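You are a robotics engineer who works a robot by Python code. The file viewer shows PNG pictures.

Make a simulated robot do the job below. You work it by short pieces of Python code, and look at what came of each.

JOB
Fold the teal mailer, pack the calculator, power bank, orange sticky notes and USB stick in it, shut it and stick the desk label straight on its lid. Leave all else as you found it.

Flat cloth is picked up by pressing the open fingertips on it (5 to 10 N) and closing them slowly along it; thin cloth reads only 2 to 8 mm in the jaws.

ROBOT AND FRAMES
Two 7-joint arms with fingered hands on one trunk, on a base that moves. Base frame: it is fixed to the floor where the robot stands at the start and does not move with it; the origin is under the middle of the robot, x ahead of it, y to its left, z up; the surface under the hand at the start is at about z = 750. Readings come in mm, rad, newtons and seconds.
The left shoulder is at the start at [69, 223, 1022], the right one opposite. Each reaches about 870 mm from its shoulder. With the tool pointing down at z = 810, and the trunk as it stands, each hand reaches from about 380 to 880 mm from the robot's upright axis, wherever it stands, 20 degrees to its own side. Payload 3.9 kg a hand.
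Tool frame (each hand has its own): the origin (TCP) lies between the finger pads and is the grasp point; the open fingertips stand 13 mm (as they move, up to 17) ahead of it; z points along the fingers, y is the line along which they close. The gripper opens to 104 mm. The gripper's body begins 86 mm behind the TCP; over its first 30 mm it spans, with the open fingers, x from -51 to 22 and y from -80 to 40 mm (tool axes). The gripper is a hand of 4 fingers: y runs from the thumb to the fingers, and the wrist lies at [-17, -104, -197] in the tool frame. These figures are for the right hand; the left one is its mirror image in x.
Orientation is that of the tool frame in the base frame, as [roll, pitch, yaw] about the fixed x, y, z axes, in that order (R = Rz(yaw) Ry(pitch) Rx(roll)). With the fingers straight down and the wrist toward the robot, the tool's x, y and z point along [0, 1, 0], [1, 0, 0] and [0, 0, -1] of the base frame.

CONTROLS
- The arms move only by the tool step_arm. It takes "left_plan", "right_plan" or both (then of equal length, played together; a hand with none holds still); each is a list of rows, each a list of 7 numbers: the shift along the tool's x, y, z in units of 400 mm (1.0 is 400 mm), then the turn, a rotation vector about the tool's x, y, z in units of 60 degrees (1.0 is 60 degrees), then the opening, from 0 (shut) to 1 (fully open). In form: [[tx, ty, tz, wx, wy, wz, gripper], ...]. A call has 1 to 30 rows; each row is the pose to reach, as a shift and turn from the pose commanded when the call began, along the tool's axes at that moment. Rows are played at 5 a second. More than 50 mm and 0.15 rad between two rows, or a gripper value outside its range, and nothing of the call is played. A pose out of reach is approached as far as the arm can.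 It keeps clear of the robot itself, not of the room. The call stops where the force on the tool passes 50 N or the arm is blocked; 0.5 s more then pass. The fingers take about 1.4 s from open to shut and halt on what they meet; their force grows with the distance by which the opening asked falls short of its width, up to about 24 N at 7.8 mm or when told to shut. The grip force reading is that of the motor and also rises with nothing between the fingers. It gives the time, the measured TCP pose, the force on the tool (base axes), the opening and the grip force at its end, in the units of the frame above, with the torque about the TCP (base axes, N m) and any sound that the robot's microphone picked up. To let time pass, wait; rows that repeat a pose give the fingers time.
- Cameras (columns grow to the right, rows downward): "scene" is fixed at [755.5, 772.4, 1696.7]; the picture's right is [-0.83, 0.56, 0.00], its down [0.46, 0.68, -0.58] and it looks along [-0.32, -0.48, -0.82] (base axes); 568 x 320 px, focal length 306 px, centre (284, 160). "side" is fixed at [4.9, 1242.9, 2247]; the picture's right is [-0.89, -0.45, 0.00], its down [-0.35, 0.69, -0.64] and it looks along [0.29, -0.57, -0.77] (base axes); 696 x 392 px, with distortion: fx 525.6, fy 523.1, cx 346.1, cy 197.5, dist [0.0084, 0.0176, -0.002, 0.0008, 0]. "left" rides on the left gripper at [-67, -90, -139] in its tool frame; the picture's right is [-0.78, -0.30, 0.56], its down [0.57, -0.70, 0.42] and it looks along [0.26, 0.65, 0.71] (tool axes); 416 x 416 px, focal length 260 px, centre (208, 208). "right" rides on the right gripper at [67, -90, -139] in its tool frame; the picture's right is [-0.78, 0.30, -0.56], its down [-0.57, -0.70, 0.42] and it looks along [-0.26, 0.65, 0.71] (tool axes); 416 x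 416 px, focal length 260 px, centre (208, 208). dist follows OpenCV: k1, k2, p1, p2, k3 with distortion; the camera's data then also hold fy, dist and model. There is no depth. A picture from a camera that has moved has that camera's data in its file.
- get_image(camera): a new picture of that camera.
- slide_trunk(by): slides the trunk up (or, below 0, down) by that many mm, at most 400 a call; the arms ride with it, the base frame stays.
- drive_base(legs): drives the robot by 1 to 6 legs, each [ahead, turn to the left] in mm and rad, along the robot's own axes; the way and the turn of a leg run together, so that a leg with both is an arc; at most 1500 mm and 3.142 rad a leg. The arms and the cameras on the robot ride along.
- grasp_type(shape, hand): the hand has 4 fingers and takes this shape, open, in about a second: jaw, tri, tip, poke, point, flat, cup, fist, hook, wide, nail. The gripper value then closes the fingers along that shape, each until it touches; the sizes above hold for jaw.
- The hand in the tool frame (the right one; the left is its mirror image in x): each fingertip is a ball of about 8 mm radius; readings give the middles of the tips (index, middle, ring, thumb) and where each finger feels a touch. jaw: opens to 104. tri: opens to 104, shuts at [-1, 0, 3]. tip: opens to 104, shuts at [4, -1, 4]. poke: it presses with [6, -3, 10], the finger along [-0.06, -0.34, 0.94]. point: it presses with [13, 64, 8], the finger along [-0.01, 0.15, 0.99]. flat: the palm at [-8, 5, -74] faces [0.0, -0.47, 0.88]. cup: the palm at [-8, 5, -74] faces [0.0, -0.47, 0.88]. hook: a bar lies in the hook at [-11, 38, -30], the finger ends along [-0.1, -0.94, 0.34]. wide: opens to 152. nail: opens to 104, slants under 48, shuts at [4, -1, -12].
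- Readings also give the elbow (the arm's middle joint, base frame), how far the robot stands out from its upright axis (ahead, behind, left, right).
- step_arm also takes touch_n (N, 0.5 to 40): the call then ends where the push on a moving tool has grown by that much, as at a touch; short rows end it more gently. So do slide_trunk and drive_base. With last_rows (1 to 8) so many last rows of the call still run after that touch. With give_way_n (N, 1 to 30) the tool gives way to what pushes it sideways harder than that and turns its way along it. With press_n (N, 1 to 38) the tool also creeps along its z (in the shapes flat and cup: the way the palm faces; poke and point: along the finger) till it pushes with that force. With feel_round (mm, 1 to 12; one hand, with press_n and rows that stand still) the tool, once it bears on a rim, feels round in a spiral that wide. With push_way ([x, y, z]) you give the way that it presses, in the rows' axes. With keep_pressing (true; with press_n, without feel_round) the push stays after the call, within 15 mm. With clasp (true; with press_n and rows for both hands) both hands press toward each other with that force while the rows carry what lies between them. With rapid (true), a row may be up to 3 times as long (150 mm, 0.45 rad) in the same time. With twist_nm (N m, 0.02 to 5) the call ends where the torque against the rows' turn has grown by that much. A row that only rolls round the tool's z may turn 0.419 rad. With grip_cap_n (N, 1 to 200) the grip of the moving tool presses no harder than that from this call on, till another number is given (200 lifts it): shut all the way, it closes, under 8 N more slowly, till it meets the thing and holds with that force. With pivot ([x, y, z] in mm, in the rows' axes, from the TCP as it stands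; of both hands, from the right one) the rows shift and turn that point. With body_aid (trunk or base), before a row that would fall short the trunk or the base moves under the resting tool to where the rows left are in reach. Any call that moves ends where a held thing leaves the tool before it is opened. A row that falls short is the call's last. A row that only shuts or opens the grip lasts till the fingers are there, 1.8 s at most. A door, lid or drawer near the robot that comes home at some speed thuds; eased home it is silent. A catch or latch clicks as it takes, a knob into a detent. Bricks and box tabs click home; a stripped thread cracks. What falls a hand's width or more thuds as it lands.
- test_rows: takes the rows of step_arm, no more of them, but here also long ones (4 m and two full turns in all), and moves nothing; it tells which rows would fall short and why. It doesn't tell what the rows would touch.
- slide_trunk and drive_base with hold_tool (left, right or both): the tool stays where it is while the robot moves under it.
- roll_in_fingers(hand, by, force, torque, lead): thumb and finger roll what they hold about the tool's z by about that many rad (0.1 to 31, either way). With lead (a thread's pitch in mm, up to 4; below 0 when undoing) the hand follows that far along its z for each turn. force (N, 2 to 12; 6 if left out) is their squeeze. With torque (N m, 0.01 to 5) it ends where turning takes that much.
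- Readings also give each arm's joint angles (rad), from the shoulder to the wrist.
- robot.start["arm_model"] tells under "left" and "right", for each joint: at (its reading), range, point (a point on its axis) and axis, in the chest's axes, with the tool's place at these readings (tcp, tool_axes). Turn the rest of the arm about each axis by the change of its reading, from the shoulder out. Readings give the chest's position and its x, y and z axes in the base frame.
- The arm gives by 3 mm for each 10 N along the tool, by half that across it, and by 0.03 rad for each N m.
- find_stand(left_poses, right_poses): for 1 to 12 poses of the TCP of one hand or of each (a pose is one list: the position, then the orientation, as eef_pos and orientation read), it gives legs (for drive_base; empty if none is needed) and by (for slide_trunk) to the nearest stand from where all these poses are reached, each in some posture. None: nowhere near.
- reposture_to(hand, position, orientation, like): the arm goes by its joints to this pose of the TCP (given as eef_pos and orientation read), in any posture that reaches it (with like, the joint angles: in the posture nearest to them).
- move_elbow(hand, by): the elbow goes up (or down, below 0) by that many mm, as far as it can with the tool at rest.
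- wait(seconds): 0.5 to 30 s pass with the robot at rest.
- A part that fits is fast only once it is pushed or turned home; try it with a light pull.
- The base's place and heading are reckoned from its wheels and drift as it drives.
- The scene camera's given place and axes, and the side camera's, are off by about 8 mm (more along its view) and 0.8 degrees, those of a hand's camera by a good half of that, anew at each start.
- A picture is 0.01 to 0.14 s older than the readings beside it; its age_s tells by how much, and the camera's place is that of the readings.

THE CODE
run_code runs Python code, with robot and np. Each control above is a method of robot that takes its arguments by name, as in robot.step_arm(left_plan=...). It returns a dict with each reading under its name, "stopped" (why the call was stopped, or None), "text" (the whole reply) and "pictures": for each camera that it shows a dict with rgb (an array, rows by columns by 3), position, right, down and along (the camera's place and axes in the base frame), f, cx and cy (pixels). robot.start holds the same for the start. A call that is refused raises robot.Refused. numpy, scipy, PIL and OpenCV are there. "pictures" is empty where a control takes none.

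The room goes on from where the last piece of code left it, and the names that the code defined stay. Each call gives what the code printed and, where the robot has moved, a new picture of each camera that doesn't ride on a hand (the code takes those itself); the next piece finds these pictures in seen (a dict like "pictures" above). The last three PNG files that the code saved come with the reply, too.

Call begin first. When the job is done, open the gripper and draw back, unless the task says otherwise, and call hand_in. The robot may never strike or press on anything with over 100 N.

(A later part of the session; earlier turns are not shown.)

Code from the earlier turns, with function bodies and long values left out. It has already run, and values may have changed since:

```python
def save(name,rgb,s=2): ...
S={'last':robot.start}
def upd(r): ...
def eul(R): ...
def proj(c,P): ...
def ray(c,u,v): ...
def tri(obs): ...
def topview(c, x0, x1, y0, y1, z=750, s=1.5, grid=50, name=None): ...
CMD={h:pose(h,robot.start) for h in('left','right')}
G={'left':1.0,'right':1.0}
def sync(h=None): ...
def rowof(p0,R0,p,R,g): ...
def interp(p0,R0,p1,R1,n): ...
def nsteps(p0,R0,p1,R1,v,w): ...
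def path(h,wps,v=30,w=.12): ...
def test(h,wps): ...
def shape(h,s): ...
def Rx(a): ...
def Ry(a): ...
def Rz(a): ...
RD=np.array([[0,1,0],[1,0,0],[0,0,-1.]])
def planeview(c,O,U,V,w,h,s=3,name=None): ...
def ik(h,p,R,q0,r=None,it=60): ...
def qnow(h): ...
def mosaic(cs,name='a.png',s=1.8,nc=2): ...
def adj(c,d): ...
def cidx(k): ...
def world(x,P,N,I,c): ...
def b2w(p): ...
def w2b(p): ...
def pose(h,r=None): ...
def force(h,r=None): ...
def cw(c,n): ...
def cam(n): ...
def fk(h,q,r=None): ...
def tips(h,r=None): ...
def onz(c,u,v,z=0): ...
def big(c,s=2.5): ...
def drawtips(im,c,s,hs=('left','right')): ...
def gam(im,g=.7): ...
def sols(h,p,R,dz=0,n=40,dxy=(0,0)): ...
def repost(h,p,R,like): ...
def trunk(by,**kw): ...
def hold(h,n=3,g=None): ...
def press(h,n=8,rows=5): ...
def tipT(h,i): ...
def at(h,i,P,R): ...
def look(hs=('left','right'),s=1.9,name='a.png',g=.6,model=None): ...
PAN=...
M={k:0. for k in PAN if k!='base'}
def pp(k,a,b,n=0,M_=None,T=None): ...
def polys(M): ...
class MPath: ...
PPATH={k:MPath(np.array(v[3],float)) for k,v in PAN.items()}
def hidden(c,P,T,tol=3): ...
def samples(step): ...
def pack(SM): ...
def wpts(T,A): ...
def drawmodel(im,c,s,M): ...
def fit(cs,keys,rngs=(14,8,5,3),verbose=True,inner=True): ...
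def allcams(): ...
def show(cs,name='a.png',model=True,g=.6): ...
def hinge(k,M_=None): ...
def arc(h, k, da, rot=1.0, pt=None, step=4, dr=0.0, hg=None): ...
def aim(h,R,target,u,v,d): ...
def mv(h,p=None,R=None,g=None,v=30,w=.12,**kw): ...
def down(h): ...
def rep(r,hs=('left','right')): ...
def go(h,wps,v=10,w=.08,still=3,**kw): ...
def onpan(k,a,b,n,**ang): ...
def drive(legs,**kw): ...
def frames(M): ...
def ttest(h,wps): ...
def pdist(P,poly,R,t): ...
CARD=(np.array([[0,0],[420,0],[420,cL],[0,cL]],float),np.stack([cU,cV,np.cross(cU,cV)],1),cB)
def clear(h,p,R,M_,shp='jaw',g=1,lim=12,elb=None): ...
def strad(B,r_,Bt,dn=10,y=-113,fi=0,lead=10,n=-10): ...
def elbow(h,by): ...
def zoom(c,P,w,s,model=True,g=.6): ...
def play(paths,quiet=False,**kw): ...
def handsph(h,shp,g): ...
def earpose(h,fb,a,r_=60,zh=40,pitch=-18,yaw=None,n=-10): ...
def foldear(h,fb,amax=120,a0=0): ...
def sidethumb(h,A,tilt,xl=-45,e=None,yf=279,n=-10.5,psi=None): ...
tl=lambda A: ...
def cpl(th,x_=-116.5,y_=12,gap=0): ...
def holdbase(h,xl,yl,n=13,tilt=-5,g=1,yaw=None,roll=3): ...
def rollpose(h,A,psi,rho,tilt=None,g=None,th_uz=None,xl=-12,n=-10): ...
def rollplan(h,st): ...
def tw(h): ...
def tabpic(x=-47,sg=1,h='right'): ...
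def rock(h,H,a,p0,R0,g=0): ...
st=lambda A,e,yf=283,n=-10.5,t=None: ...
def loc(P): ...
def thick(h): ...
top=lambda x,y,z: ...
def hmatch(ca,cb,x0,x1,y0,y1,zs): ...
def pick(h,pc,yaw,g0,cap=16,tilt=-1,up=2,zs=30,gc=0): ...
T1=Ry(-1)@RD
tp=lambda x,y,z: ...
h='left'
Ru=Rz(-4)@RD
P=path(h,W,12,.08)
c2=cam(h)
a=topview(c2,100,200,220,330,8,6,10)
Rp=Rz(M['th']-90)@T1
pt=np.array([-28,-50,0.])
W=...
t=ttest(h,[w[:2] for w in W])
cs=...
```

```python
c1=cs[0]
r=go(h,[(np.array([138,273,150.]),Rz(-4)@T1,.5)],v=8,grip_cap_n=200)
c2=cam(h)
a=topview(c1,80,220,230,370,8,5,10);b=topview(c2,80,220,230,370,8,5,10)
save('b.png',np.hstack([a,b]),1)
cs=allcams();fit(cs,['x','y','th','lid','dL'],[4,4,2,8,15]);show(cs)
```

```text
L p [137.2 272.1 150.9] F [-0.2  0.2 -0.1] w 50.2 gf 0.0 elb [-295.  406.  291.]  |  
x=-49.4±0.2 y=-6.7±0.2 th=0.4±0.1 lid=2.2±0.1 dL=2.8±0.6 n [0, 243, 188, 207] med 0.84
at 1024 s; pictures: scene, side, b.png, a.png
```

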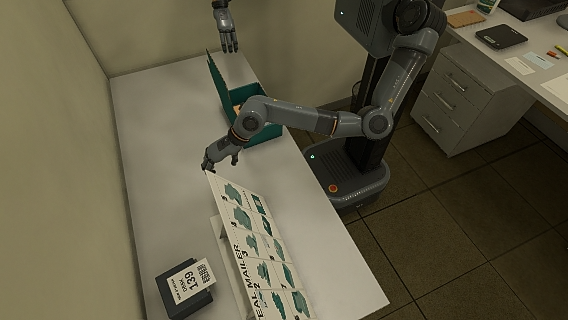

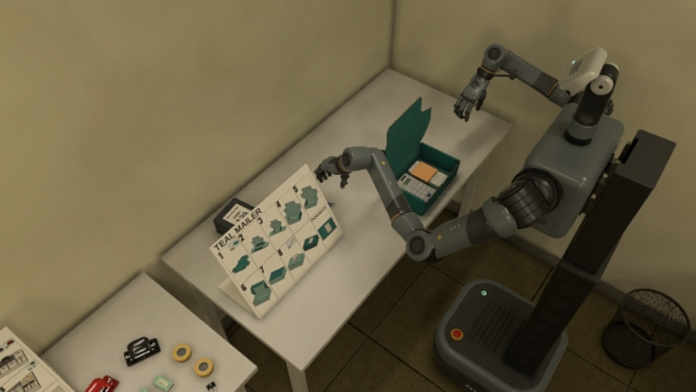

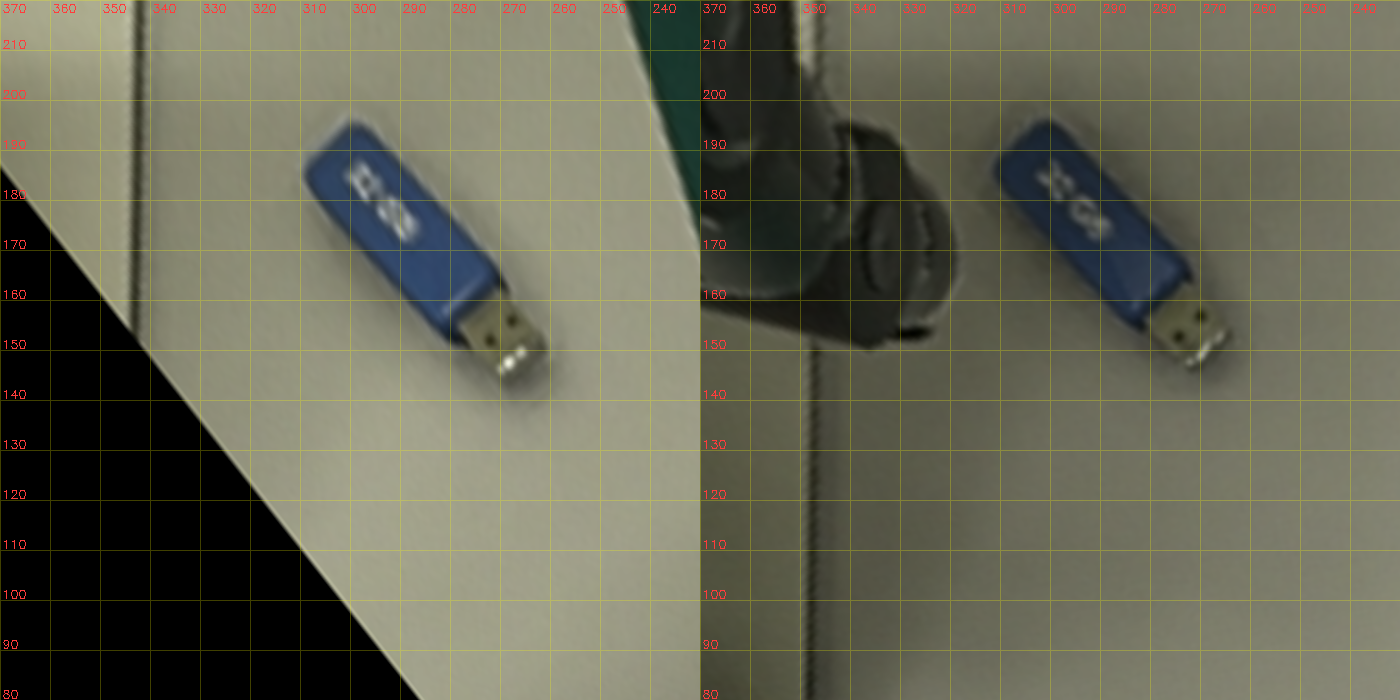

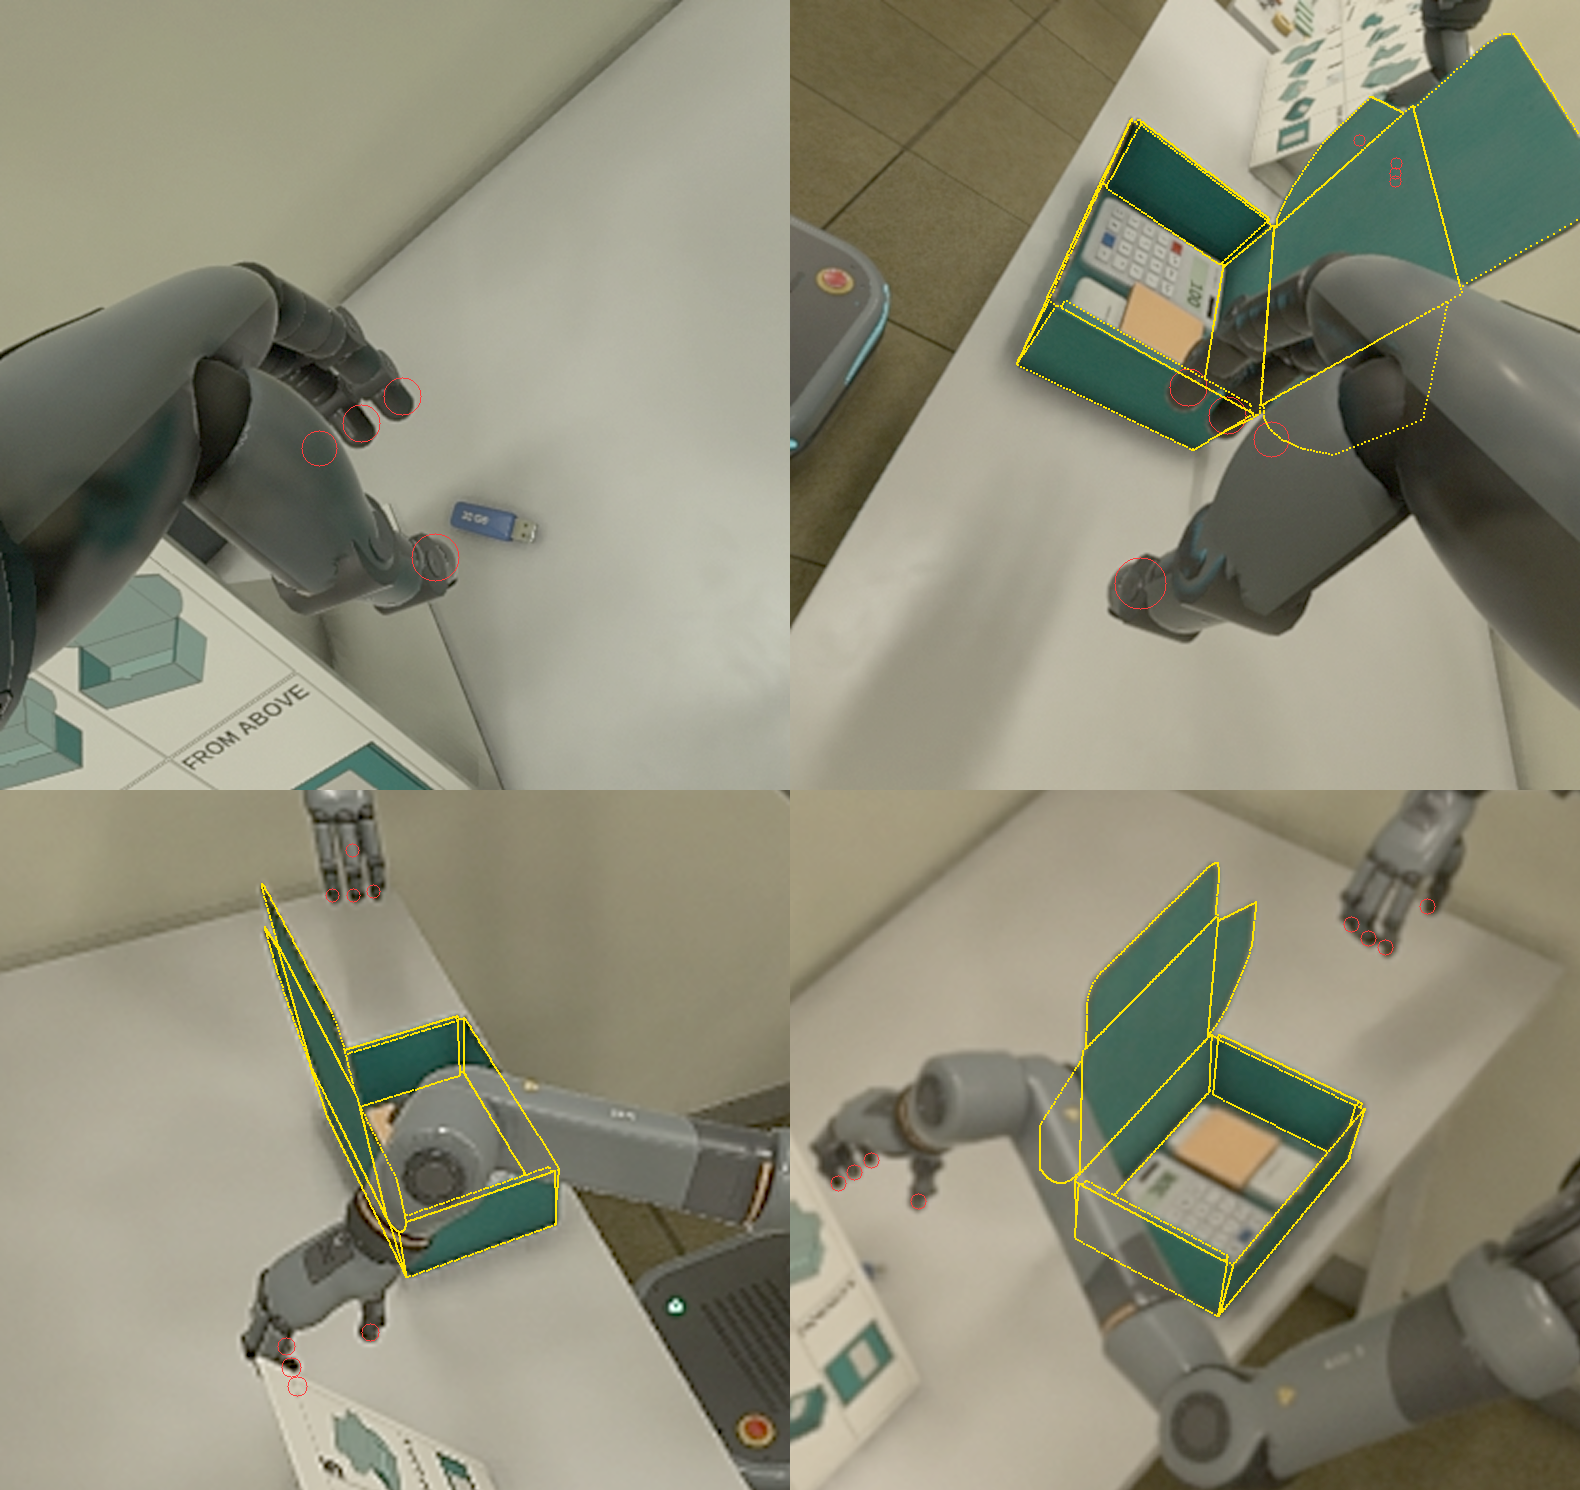

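```python
for P_ in ((175,290),(165,282),(165,250),(160,235)):
    for yw in (-45,-30,-20,-10,0,10):
        print(P_,yw,clear(h,np.array([*P_,0.])+[0,0,14],Rz(yw)@RD,M,'jaw',.3,lim=25,elb=[-290,390,260]).replace('table:mtip=1',''))
print(ttest(h,[(np.array([165,275,100.]),RD),(np.array([165,275,0.]),RD),(np.array([165,240,0.]),RD)]))
print(CARD)
```

```text
(175, 290) -45 CARD:flange=-30 
(175, 290) -30 CARD:flange=-23 
(175, 290) -20 CARD:flange=-12 
(175, 290) -10 CARD:flange=-0 
(175, 290) 0 CARD:flange=11 
(175, 290) 10 CARD:flange=22 
(165, 282) -45 CARD:flange=-27 
(165, 282) -30 CARD:flange=-12 
(165, 282) -20 CARD:flange=-0 
(165, 282) -10 CARD:flange=11 
(165, 282) 0 CARD:flange=22 
(165, 282) 10 CARD:palm3=33 
(165, 250) -45 CARD:wrist=1 
(165, 250) -30 CARD:flange=18 
(165, 250) -20 dL:cam=22 CARD:flange=29 
(165, 250) -10 dL:cam=13 CARD:flange=40 
(165, 250) 0 dL:cam=17 
(165, 250) 10 dL:wrist=18 
(160, 235) -45 CARD:wrist=10 
(160, 235) -30 dL:cam=22 CARD:flange=34 
(160, 235) -20 dL:cam=6 
(160, 235) -10 dL:cam=2 
(160, 235) 0 dL:cam=11 dL:wrist=21 
(160, 235) 10 dL:wrist=2 dL:fore=23 dL:cam=23 
every row is in reach
(array([[  0.  ,   0.  ],
       [420.  ,   0.  ],
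       [420.  , 284.94],
       [  0.  , 284.94]]), array([[ 0.  ,  0.46,  0.89],
       [ 1.  ,  0.  ,  0.  ],
       [ 0.  ,  0.89, -0.46]]), array([ 51.08, 350.23,   0.  ]))
at 1024 s; pictures: scene, side
```

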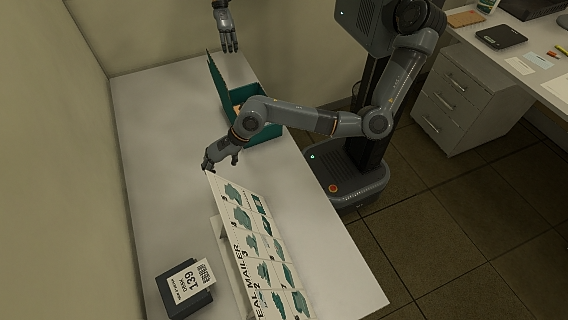

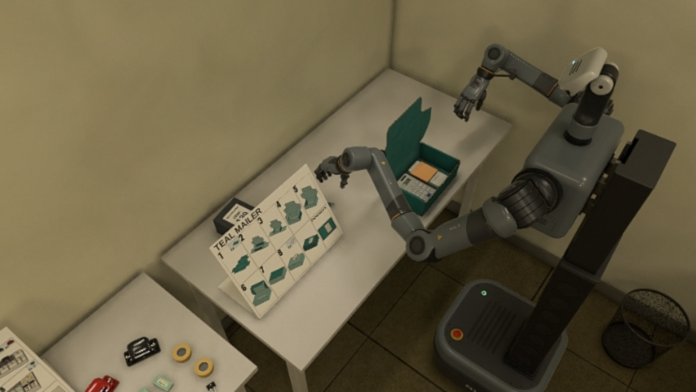

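```python
def ok(r): 
    if r['stopped'] or r['short']: raise RuntimeError('stopped: '+str(r['stopped']))
    return r
ok(go(h,[(np.array([150,272,110.]),Rz(-2)@RD,.5),(np.array([140,272,50.]),Rz(-3)@RD,.5)],v=12))
shape(h,'nail')
Rn=Rz(-3)@RD
r=go(h,[(np.array([132,274,25.]),Rn,0.02)],v=8,still=6); print(r['left_fingertips'],tips(h).round(0))
r=go(h,[(np.array([132,274,-6.]),Rn,0.02)],v=2,still=0,touch_n=2); ztn=pose(h)[0][2]; print(ztn,tips(h).round(0))
c=cam(h); im=gam(big(c,3),.7); drawtips(im,c,3);save('b.png',im,1)
```

```text
L p [140.2 272.1  50. ] F [0.3 0.4 0.4] w 50.7 gf 0.1 elb [-301.  383.  275.]  |  
L p [132.3 275.7  26.8] F [-0.2  0.   0.2] w 15.1 gf 0.1 elb [-308.  381.  268.]  |  
[[-8.2, 10.7, -12.1], [11.1, -4.2, -45.9], [29.8, -7.2, -54.3], [-1.2, -19.6, -12.5]] [[142. 267.  39.]
 [129. 287.  73.]
 [127. 306.  81.]
 [113. 276.  39.]]
L p [132.8 275.1  -2. ] F [-0.7 -0.3  0.6] w 1.4 gf 0.1 elb [-306.  369.  265.] T{'i': [-8, 24, -6]} | STOP stopped in row 16 (left hand): the force on the tool changed by as much as was asked; the  
-2.0 [[140. 267.   8.]
 [130. 286.  44.]
 [127. 305.  52.]
 [123. 276.  10.]]
at 1034 s; pictures: scene, side, b.png
```

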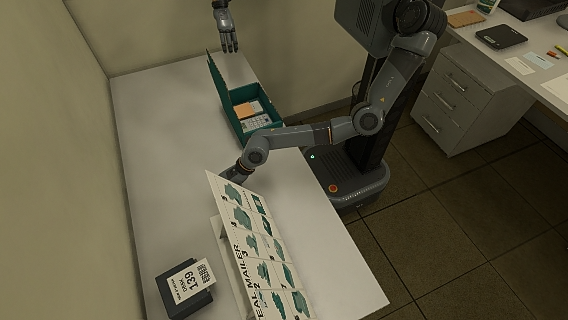

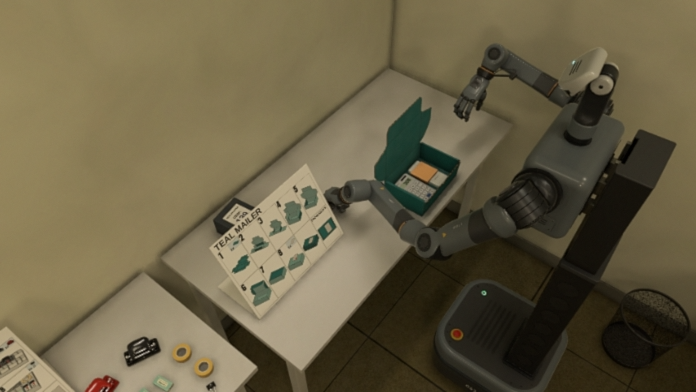

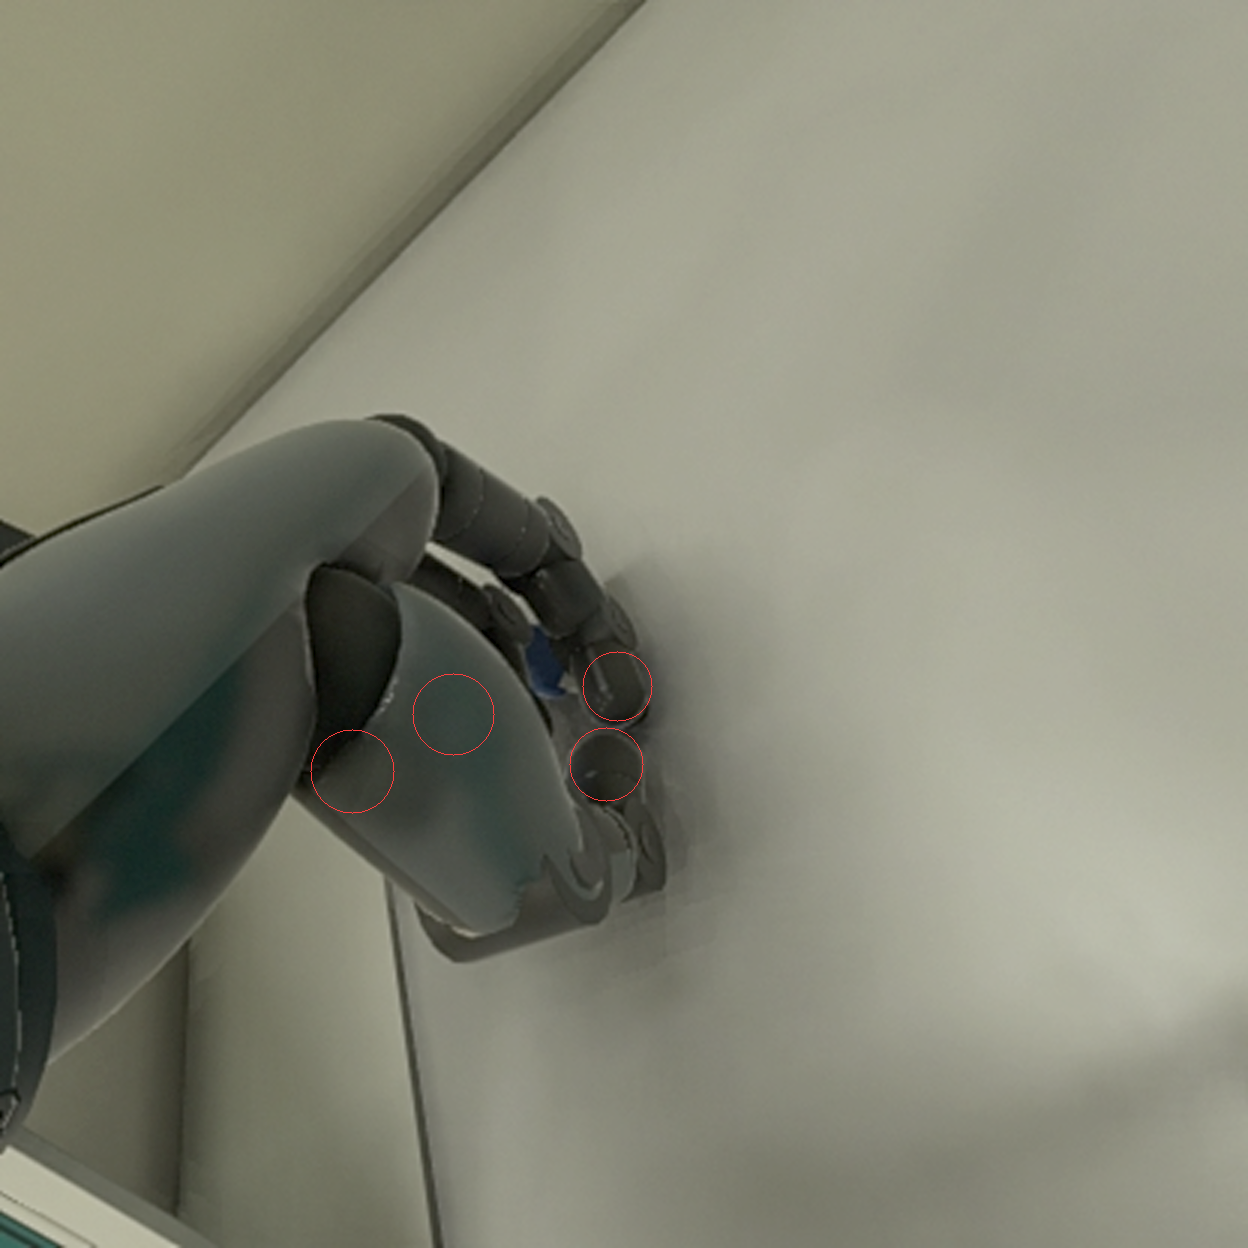

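```python
ok(go(h,[(np.array([130,272,40.]),Rn,0.02),(np.array([125,285,80.]),Rn,0.02)],v=8))
c2=cam(h);b=topview(c2,100,220,230,350,8,6,10);save('b.png',b,1)
```

```text
L p [125.8 284.3  79.7] F [-0.2  0.   0.1] w 1.0 gf 0.0 elb [-318.  400.  269.]  |
at 1038 s; pictures: scene, side, b.png
```

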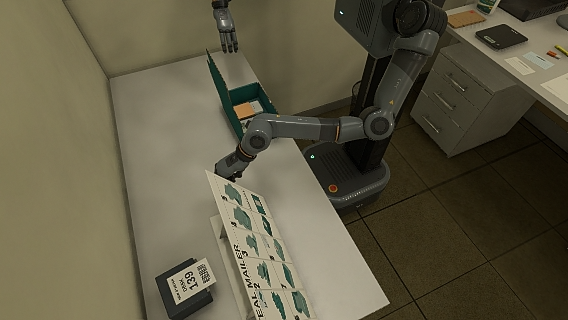

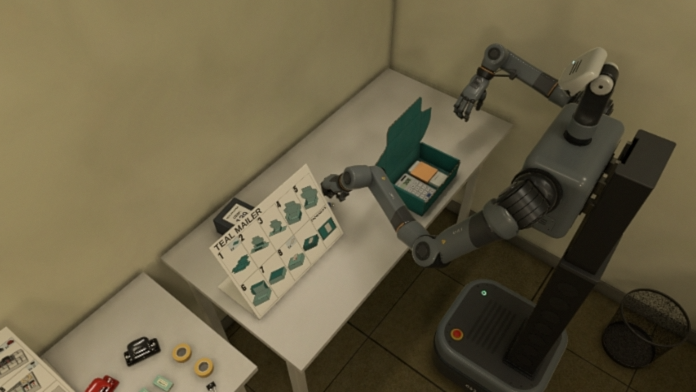

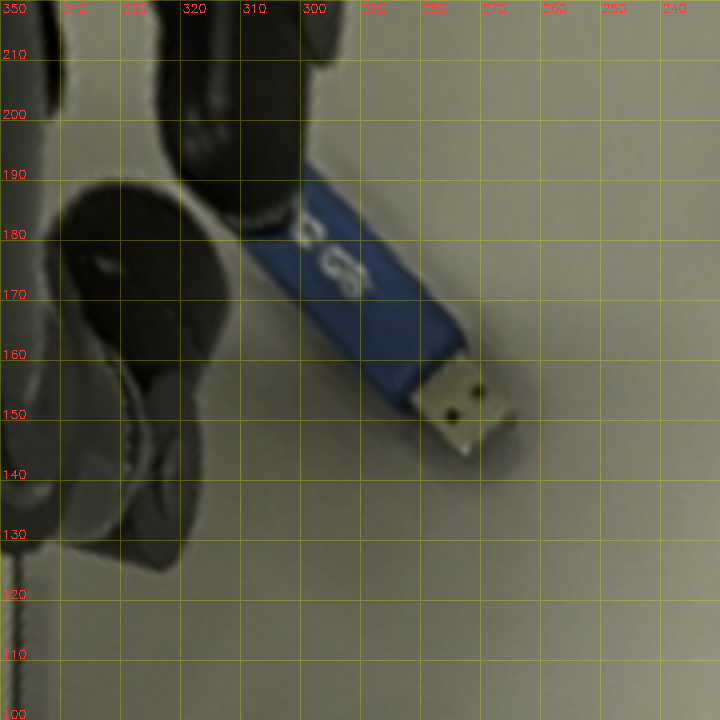

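```python
r=shape(h,'poke'); print(S['last']['left_fingertips'])
Rk=Rz(3)@RD; tipK=np.array(S['last']['left_fingertips'][0])
tk=lambda x,y,z:np.array([x,y,z])-Rk@tipK
W=[(tk(161,281,45),Rk,None),(tk(161,281,28),Rk,None)]
print([clear(h,w[0],Rk,M,'jaw',.3,lim=15) for w in W+[(tk(161,281,15),),(tk(175,248,15),)]])
ok(go(h,W,v=8))
r=go(h,[(tk(161,281,10),Rk,None)],v=1.5,still=0,touch_n=1.5); print(tips(h)[0])
c=cam(h); im=gam(big(c,3),.7); drawtips(im,c,3);save('b.png',im,1)
```

```text
[[-7.3, 6.8, 5.8], [10.9, -3.0, -44.4], [29.6, -6.9, -47.8], [-12.2, -1.0, -35.6]]
['CARD:palm2=22', 'CARD:palm3=23', 'CARD:palm3=22 table:mtip=8', 'table:mtip=8']
L p [153.3 290.   33. ] F [-0.1 -0.2 -0.1] w 0.0 gf 0.0 elb [-291.  366.  277.]  |  
L p [153.2 287.3  21.6] F [-1.   0.3  0.1] w 0.0 gf 0.0 elb [-291.  360.  274.] T{'i': [-9, 3, 11]} | STOP stopped in row 11 (left hand): the force on the tool changed by as much as was asked; the  
[154.18 280.36  19.5 ]
at 1045 s; pictures: scene, side, b.png
```

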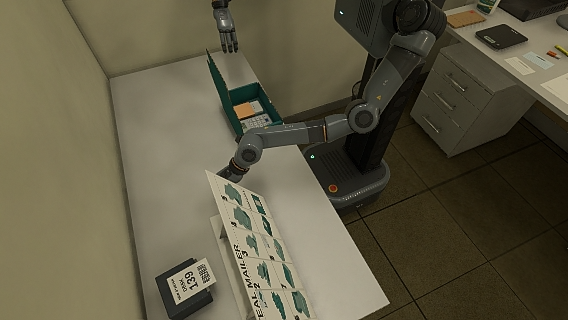

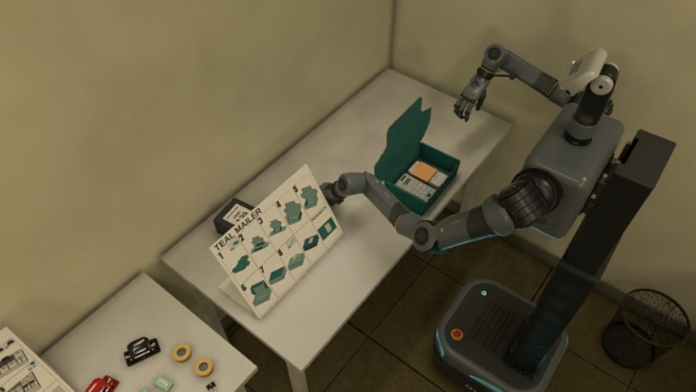

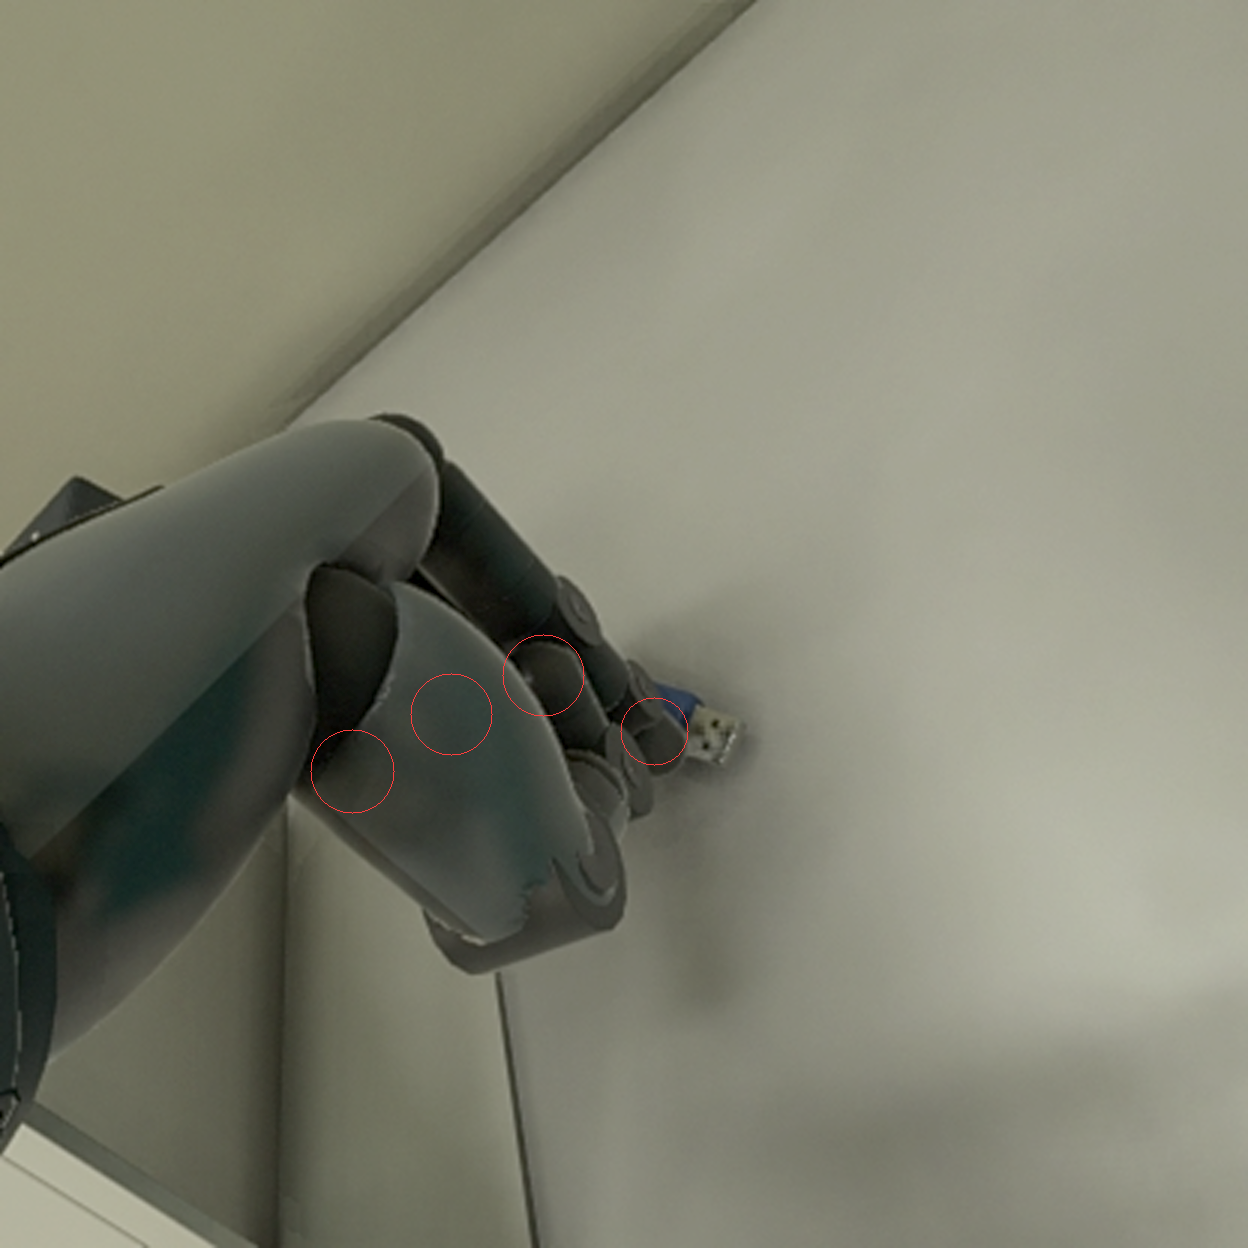

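```python
sync(h);p,R=CMD[h]
ok(go(h,[(p+[0,0,5],R,None),(p+[6,3,5],R,None)],v=3,still=1,quiet=True))
r=go(h,[(p+[6,3,-4],R,None)],v=1,still=0,touch_n=1.5); sync(h);p,R=CMD[h]
d=np.array([16,-30,0.])
r=play({h:hold(h,3)+[(p+d*i/14,R,G[h]) for i in range(1,15)]+[(p+d,R,G[h])]*2},press_n=2,push_way=down(h))
p,R=pose(h);sync(h)
mv(h,p+[0,0,30],v=6);sync(h)
ok(go(h,[(np.array([140,278,90.]),Rn,None)],v=8))
c2=cam(h);b=topview(c2,100,220,215,335,9,6,10);save('b.png',b,1)
```

```text
L p [160.4 291.   20. ] F [ 0.1 -0.4  0.7] w 0.0 gf 0.0 elb [-282.  356.  281.] T{'i': [-11, 3, 11]} | STOP stopped in row 8 (left hand): the force on the tool changed by as much as was asked; the c 
L p [175.3 260.8  20.9] F [-0.4  0.3  1.4] w 0.0 gf 0.0 elb [-263.  331.  291.] T{'i': [-12, 5, 12]} |  
L p [175.2 261.7  48.9] F [ 0.2 -0.2  0.4] w 0.0 gf 0.1 elb [-267.  344.  288.]  |  
L p [140.  277.3  90.5] F [-0.5  0.2 -0.2] w 0.0 gf 0.0 elb [-304.  390.  273.]  |
at 1056 s; pictures: scene, side, b.png
```

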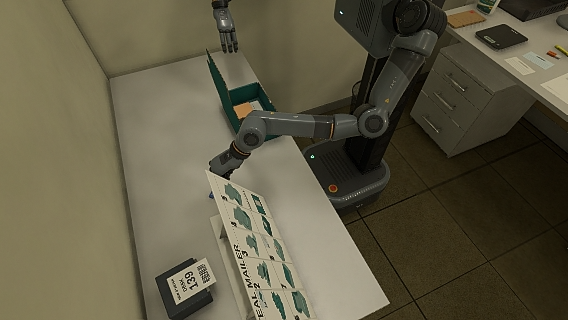

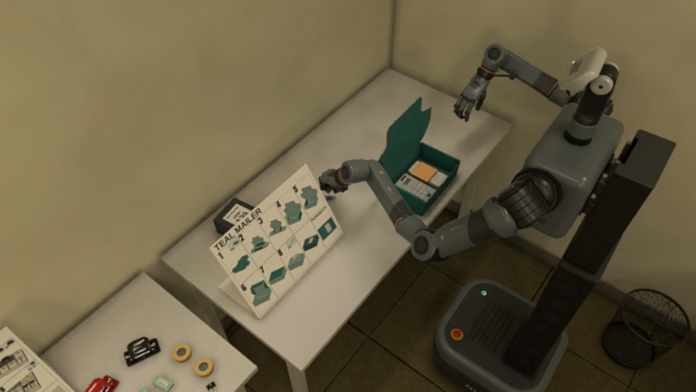

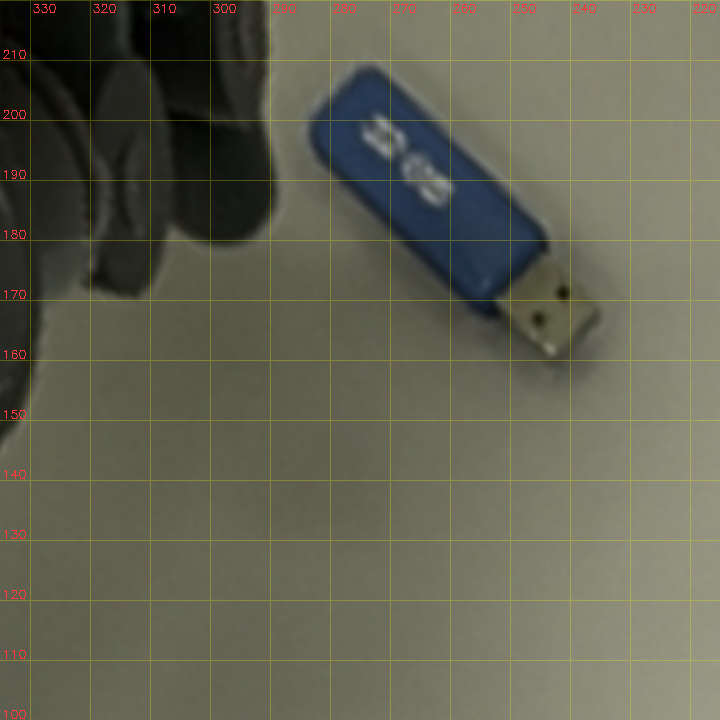

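```python
ct=np.array([-10,3.5,11.])
def pk(P,yw): R=Rz(yw)@RD; return (np.array(P,float)-R@ct,R,None)
Wd=[pk((189,262,40),-12),pk((189,262,18),-12)]
Wt=[pk((189,262-6*i/10,10),-12+3.4*i) for i in range(1,11)]
print([clear(h,w[0],w[1],M,'jaw',.3,lim=15,elb=[-265,335,290]) for w in Wd+Wt[::3]]); t=ttest(h,[w[:2] for w in Wd+Wt]);print(t)
assert t.startswith('every')
ok(go(h,Wd,v=8))
r=go(h,[pk((189,262,5),-12)],v=1.5,still=0,touch_n=1.5); sync(h)
dz=pose(h)[0][2]-Wt[0][0][2]
P=[(w[0]+[0,0,dz],w[1],G[h]) for w in Wt]
r=play({h:hold(h,3)+P+[P[-1]]*2},press_n=2.5,push_way=down(h))
p,R=pose(h);sync(h)
mv(h,p+[0,0,30],v=6);sync(h)
ok(go(h,[(np.array([150,275,90.]),Rn,None)],v=8))
c2=cam(h);b=topview(c2,120,240,205,325,9,6,10);save('b.png',b,1)
```

```text
['CARD:flange=16', 'CARD:flange=12', 'CARD:flange=16 table:mtip=8', 'CARD:flange=30 table:mtip=8', 'table:mtip=8', 'table:mtip=8']
every row is in reach
L p [188.1 271.5  29.8] F [-0.2  0.2  0. ] w 0.0 gf 0.1 elb [-247.  344.  307.]  |  
L p [188.2 272.3  21.2] F [-0.   0.1 -0.1] w 0.0 gf 0.1 elb [-247.  337.  310.]  | STOP stopped in row 9 (left hand): the force on the tool changed by as much as was asked; the c 
L p [182.6 263.2  20.4] F [-0.3  0.5  2.8] w 0.0 gf 0.0 elb [-254.  303.  297.] T{'i': [-12, 3, 11]} |  
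L p [183.4 264.3  49.6] F [0.8 1.  0.1] w 0.0 gf 0.1 elb [-259.  312.  292.]  |  
L p [149.4 273.9  89.4] F [-0.2  0.1 -0.3] w 0.0 gf 0.2 elb [-296.  373.  272.]  |
at 1068 s; pictures: scene, side, b.png
```

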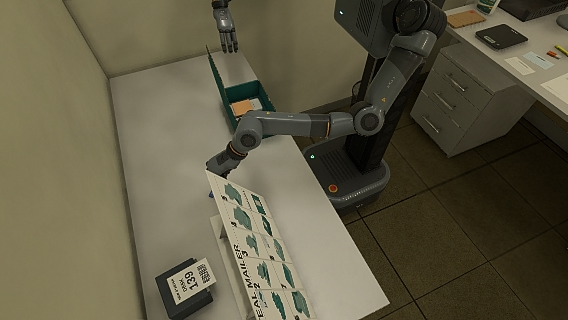

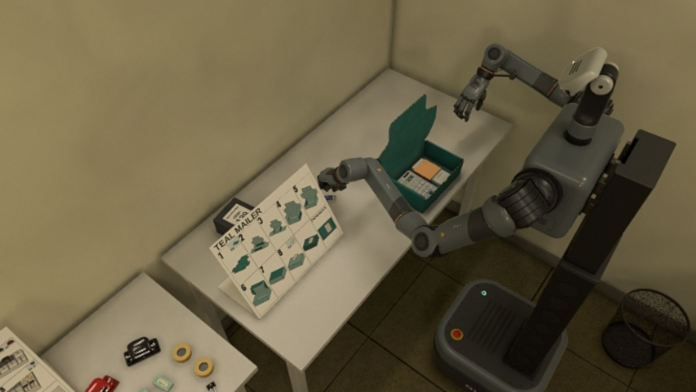

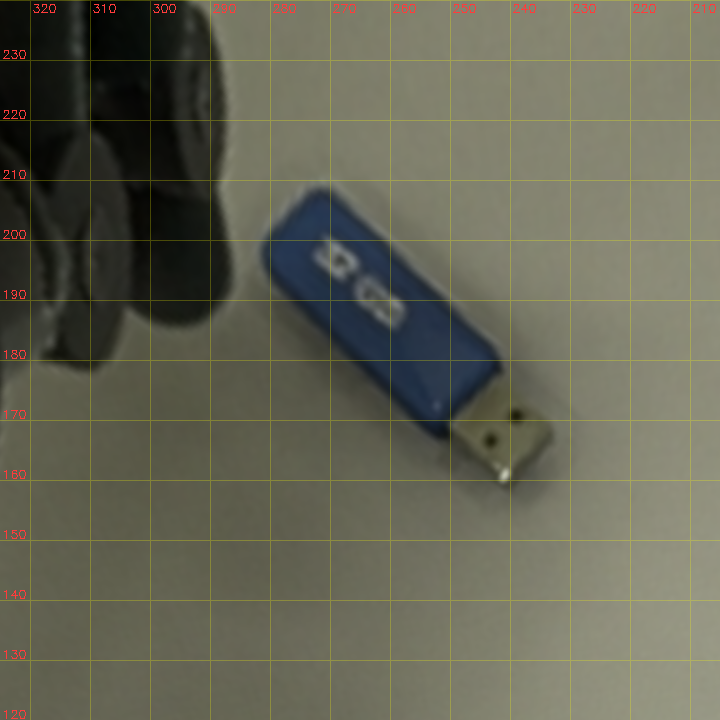

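```python
cs=allcams();fit(cs,['x','y','th'],[15,15,12]);fit(cs,['x','y','th','lid','dL'],[4,4,3,8,15]);show(cs)
```

```text
x=-50.3±0.2 y=-23.5±0.2 th=-2.7±0.1 n [0, 218, 111, 235] med 0.78
x=-50.7±0.2 y=-23.5±0.2 th=-2.6±0.1 lid=1.8±0.1 dL=3.0±0.6 n [0, 215, 112, 229] med 0.74
at 1068 s; pictures: a.png
```

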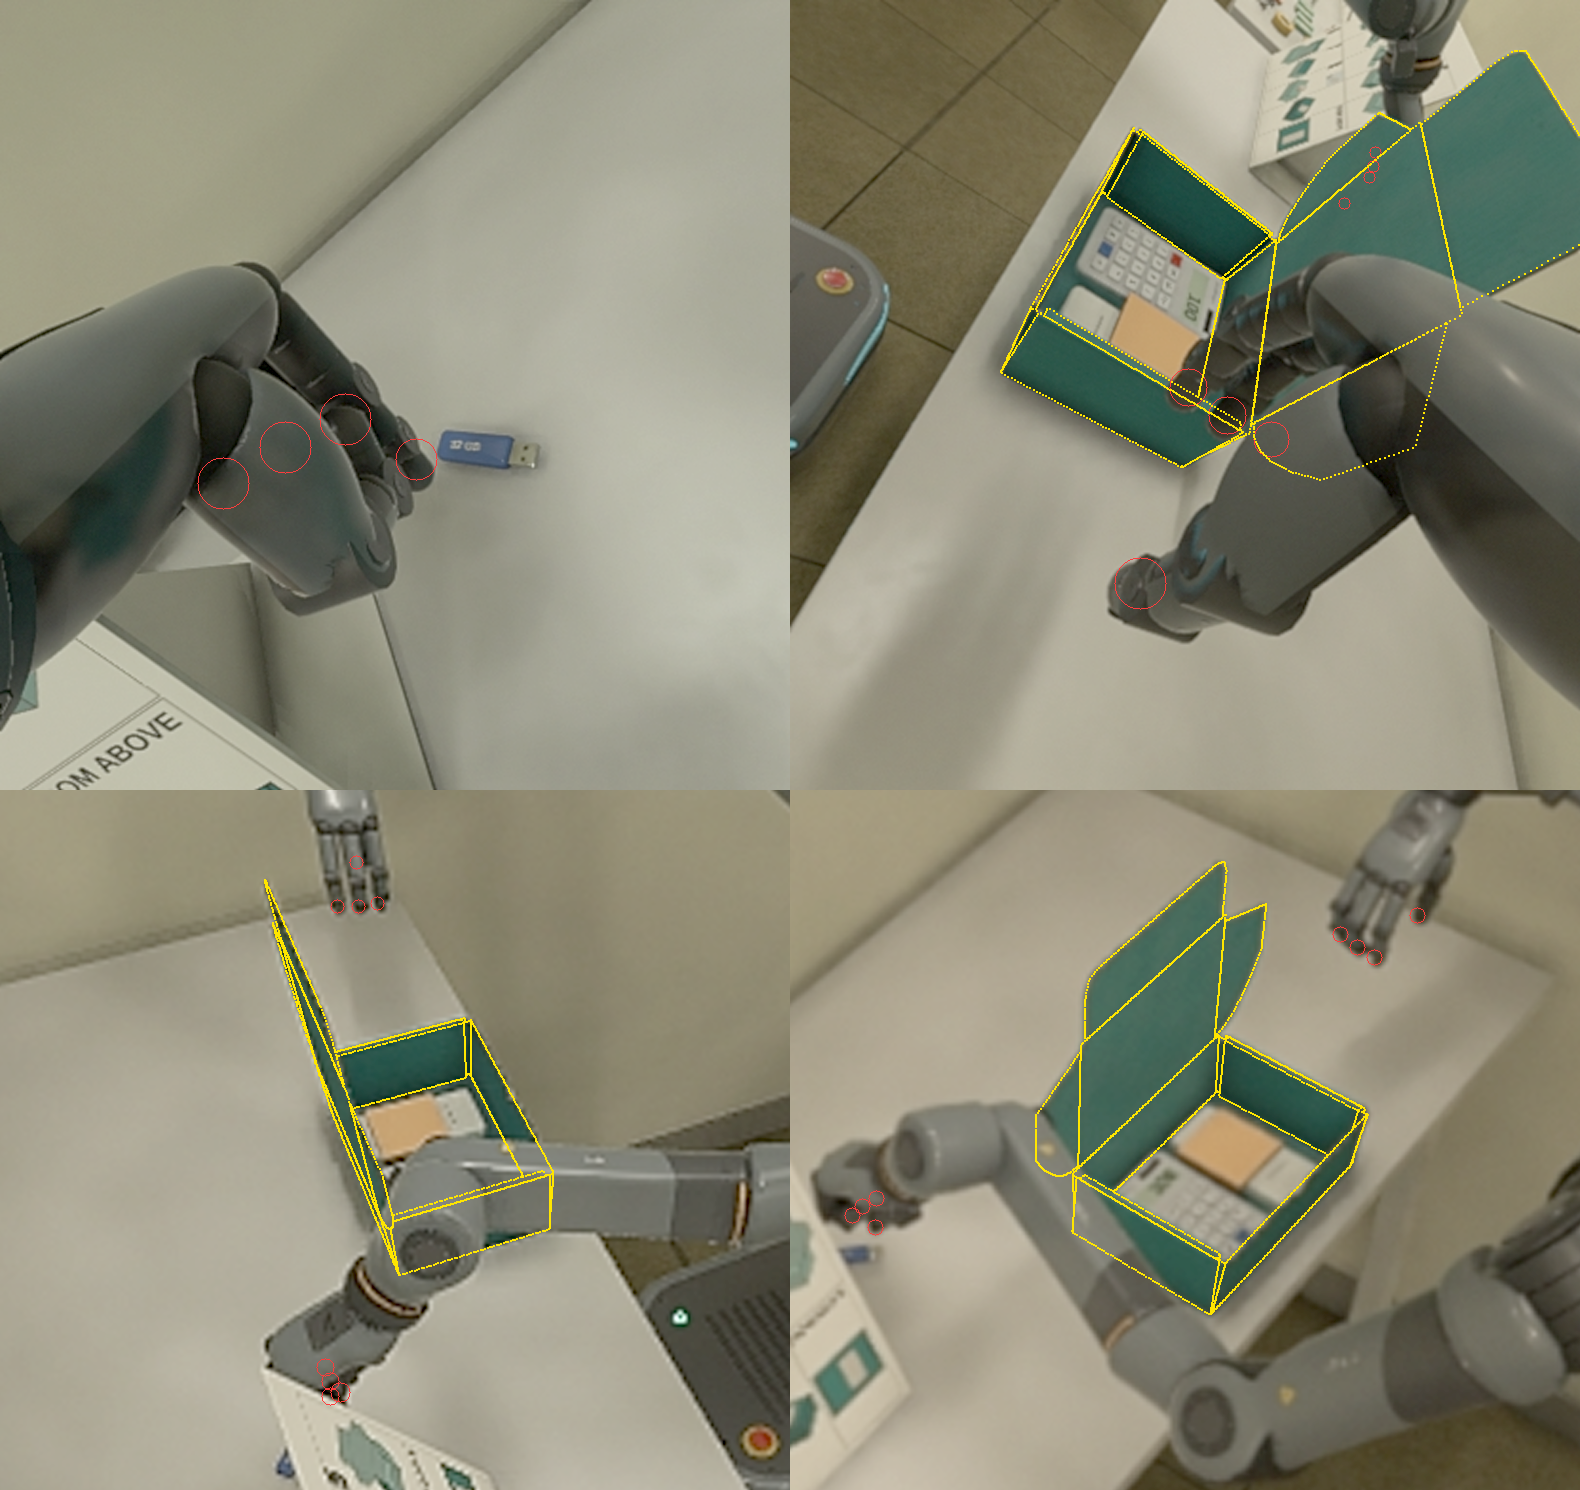

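```python
def armclear(h,p,R,M_=None,lim=15,q0=None):
    q,e=ik(h,p,R,qnow(h) if q0 is None else q0); _,_,pts,_=fk(h,q)
    P=np.vstack([pts[i]+(pts[i+1]-pts[i])*s for i in (3,4,5) for s in np.linspace(0,1,8)])
    T=frames(M_ or M);o=[]
    for k in PAN:
        d=pdist(P,PPATH[k].P,*T[k]).min()-50
        if d<lim:o.append(f'{k}:arm={d:.0f}')
    d=pdist(P,*CARD).min()-50
    if d<lim+10:o.append(f'CARD:arm={d:.0f}')
    return ' '.join(o)+(' IK!' if e>.01 else '')
print(fk(h,qnow(h))[2].round(0))
drive([[35,0]],hold_tool='both'); sync('left');sync('right')
yw=-8
Wd=[pk((150,250,45),yw),pk((150,250,12),yw)]; We=pk((192,247,2),yw)
print([clear(h,w[0],w[1],M,'jaw',.3,lim=15)+armclear(h,w[0],w[1]) for w in Wd+[We]]); t=ttest(h,[w[:2] for w in Wd+[We,(np.array([210,262,-3.]),RD)]]);print(t)
```

```text
[[-482.  223.  487.]
 [-472.  291.  490.]
 [-426.  321.  423.]
 [-296.  373.  273.]
 [-190.  341.  255.]
 [  44.  297.  284.]
 [  77.  295.  241.]]
L p [148.3 274.1  89.7] F [-0.5  0.  -0.4] w 0.0 gf 0.1 elb [-290.  387.  259.]  | R p [ -79.5 -270.2  190.9] F [ 0.3 -0.2  0.2] w 61.9 gf 0.2 elb [-413. -387.  314.]  |  
chest [-513.81   68.94  488.1 ]
['', 'table:mtip=10', 'CARD:flange=30 table:mtip=-0CARD:arm=18']
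every row is in reach
at 1069 s; pictures: scene, side
```

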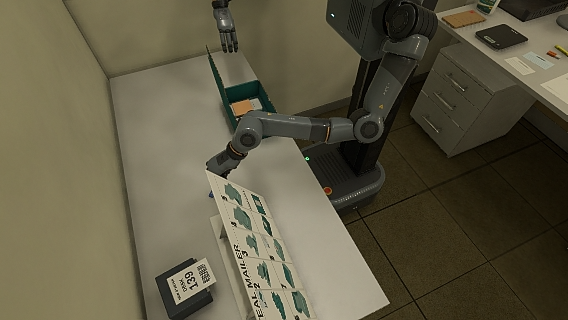

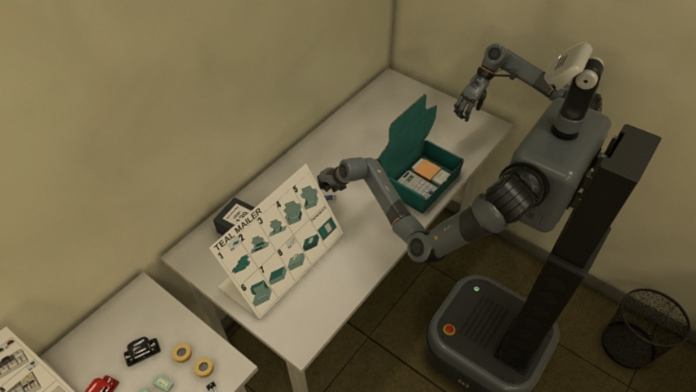

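```python
ok(go(h,Wd,v=8))
r=go(h,[pk((150,250,-5),yw)],v=1.5,still=0,touch_n=1.5); sync(h);p,R=CMD[h]
ok(go(h,[(p+[0,0,1.5],R,None),(p+[38,-2,1.5],R,None)],v=3,still=2))
ok(go(h,[(p+[30,-2,8],R,None),(np.array([160,272,85.]),Rn,None)],v=8))
c2=cam(h);b=topview(c2,140,260,205,325,9,6,10);save('b.png',b,1)
```

```text
L p [149.1 261.5  23.1] F [-0.2 -0.  -0.5] w 0.0 gf 0.2 elb [-292.  372.  251.]  |  
L p [148.5 261.1  12.2] F [-0.1  0.7  0.6] w 0.0 gf 0.0 elb [-289.  368.  251.] T{'i': [-11, 2, 12]} | STOP stopped in row 10 (left hand): the force on the tool changed by as much as was asked; the  
L p [186.  259.2  13. ] F [ 0.2 -0.  -0. ] w 0.0 gf 0.2 elb [-255.  346.  270.]  |  
L p [159.  272.6  83.9] F [-0.3  0.  -0.3] w 0.0 gf 0.0 elb [-282.  378.  260.]  |
at 1081 s; pictures: scene, side, b.png
```

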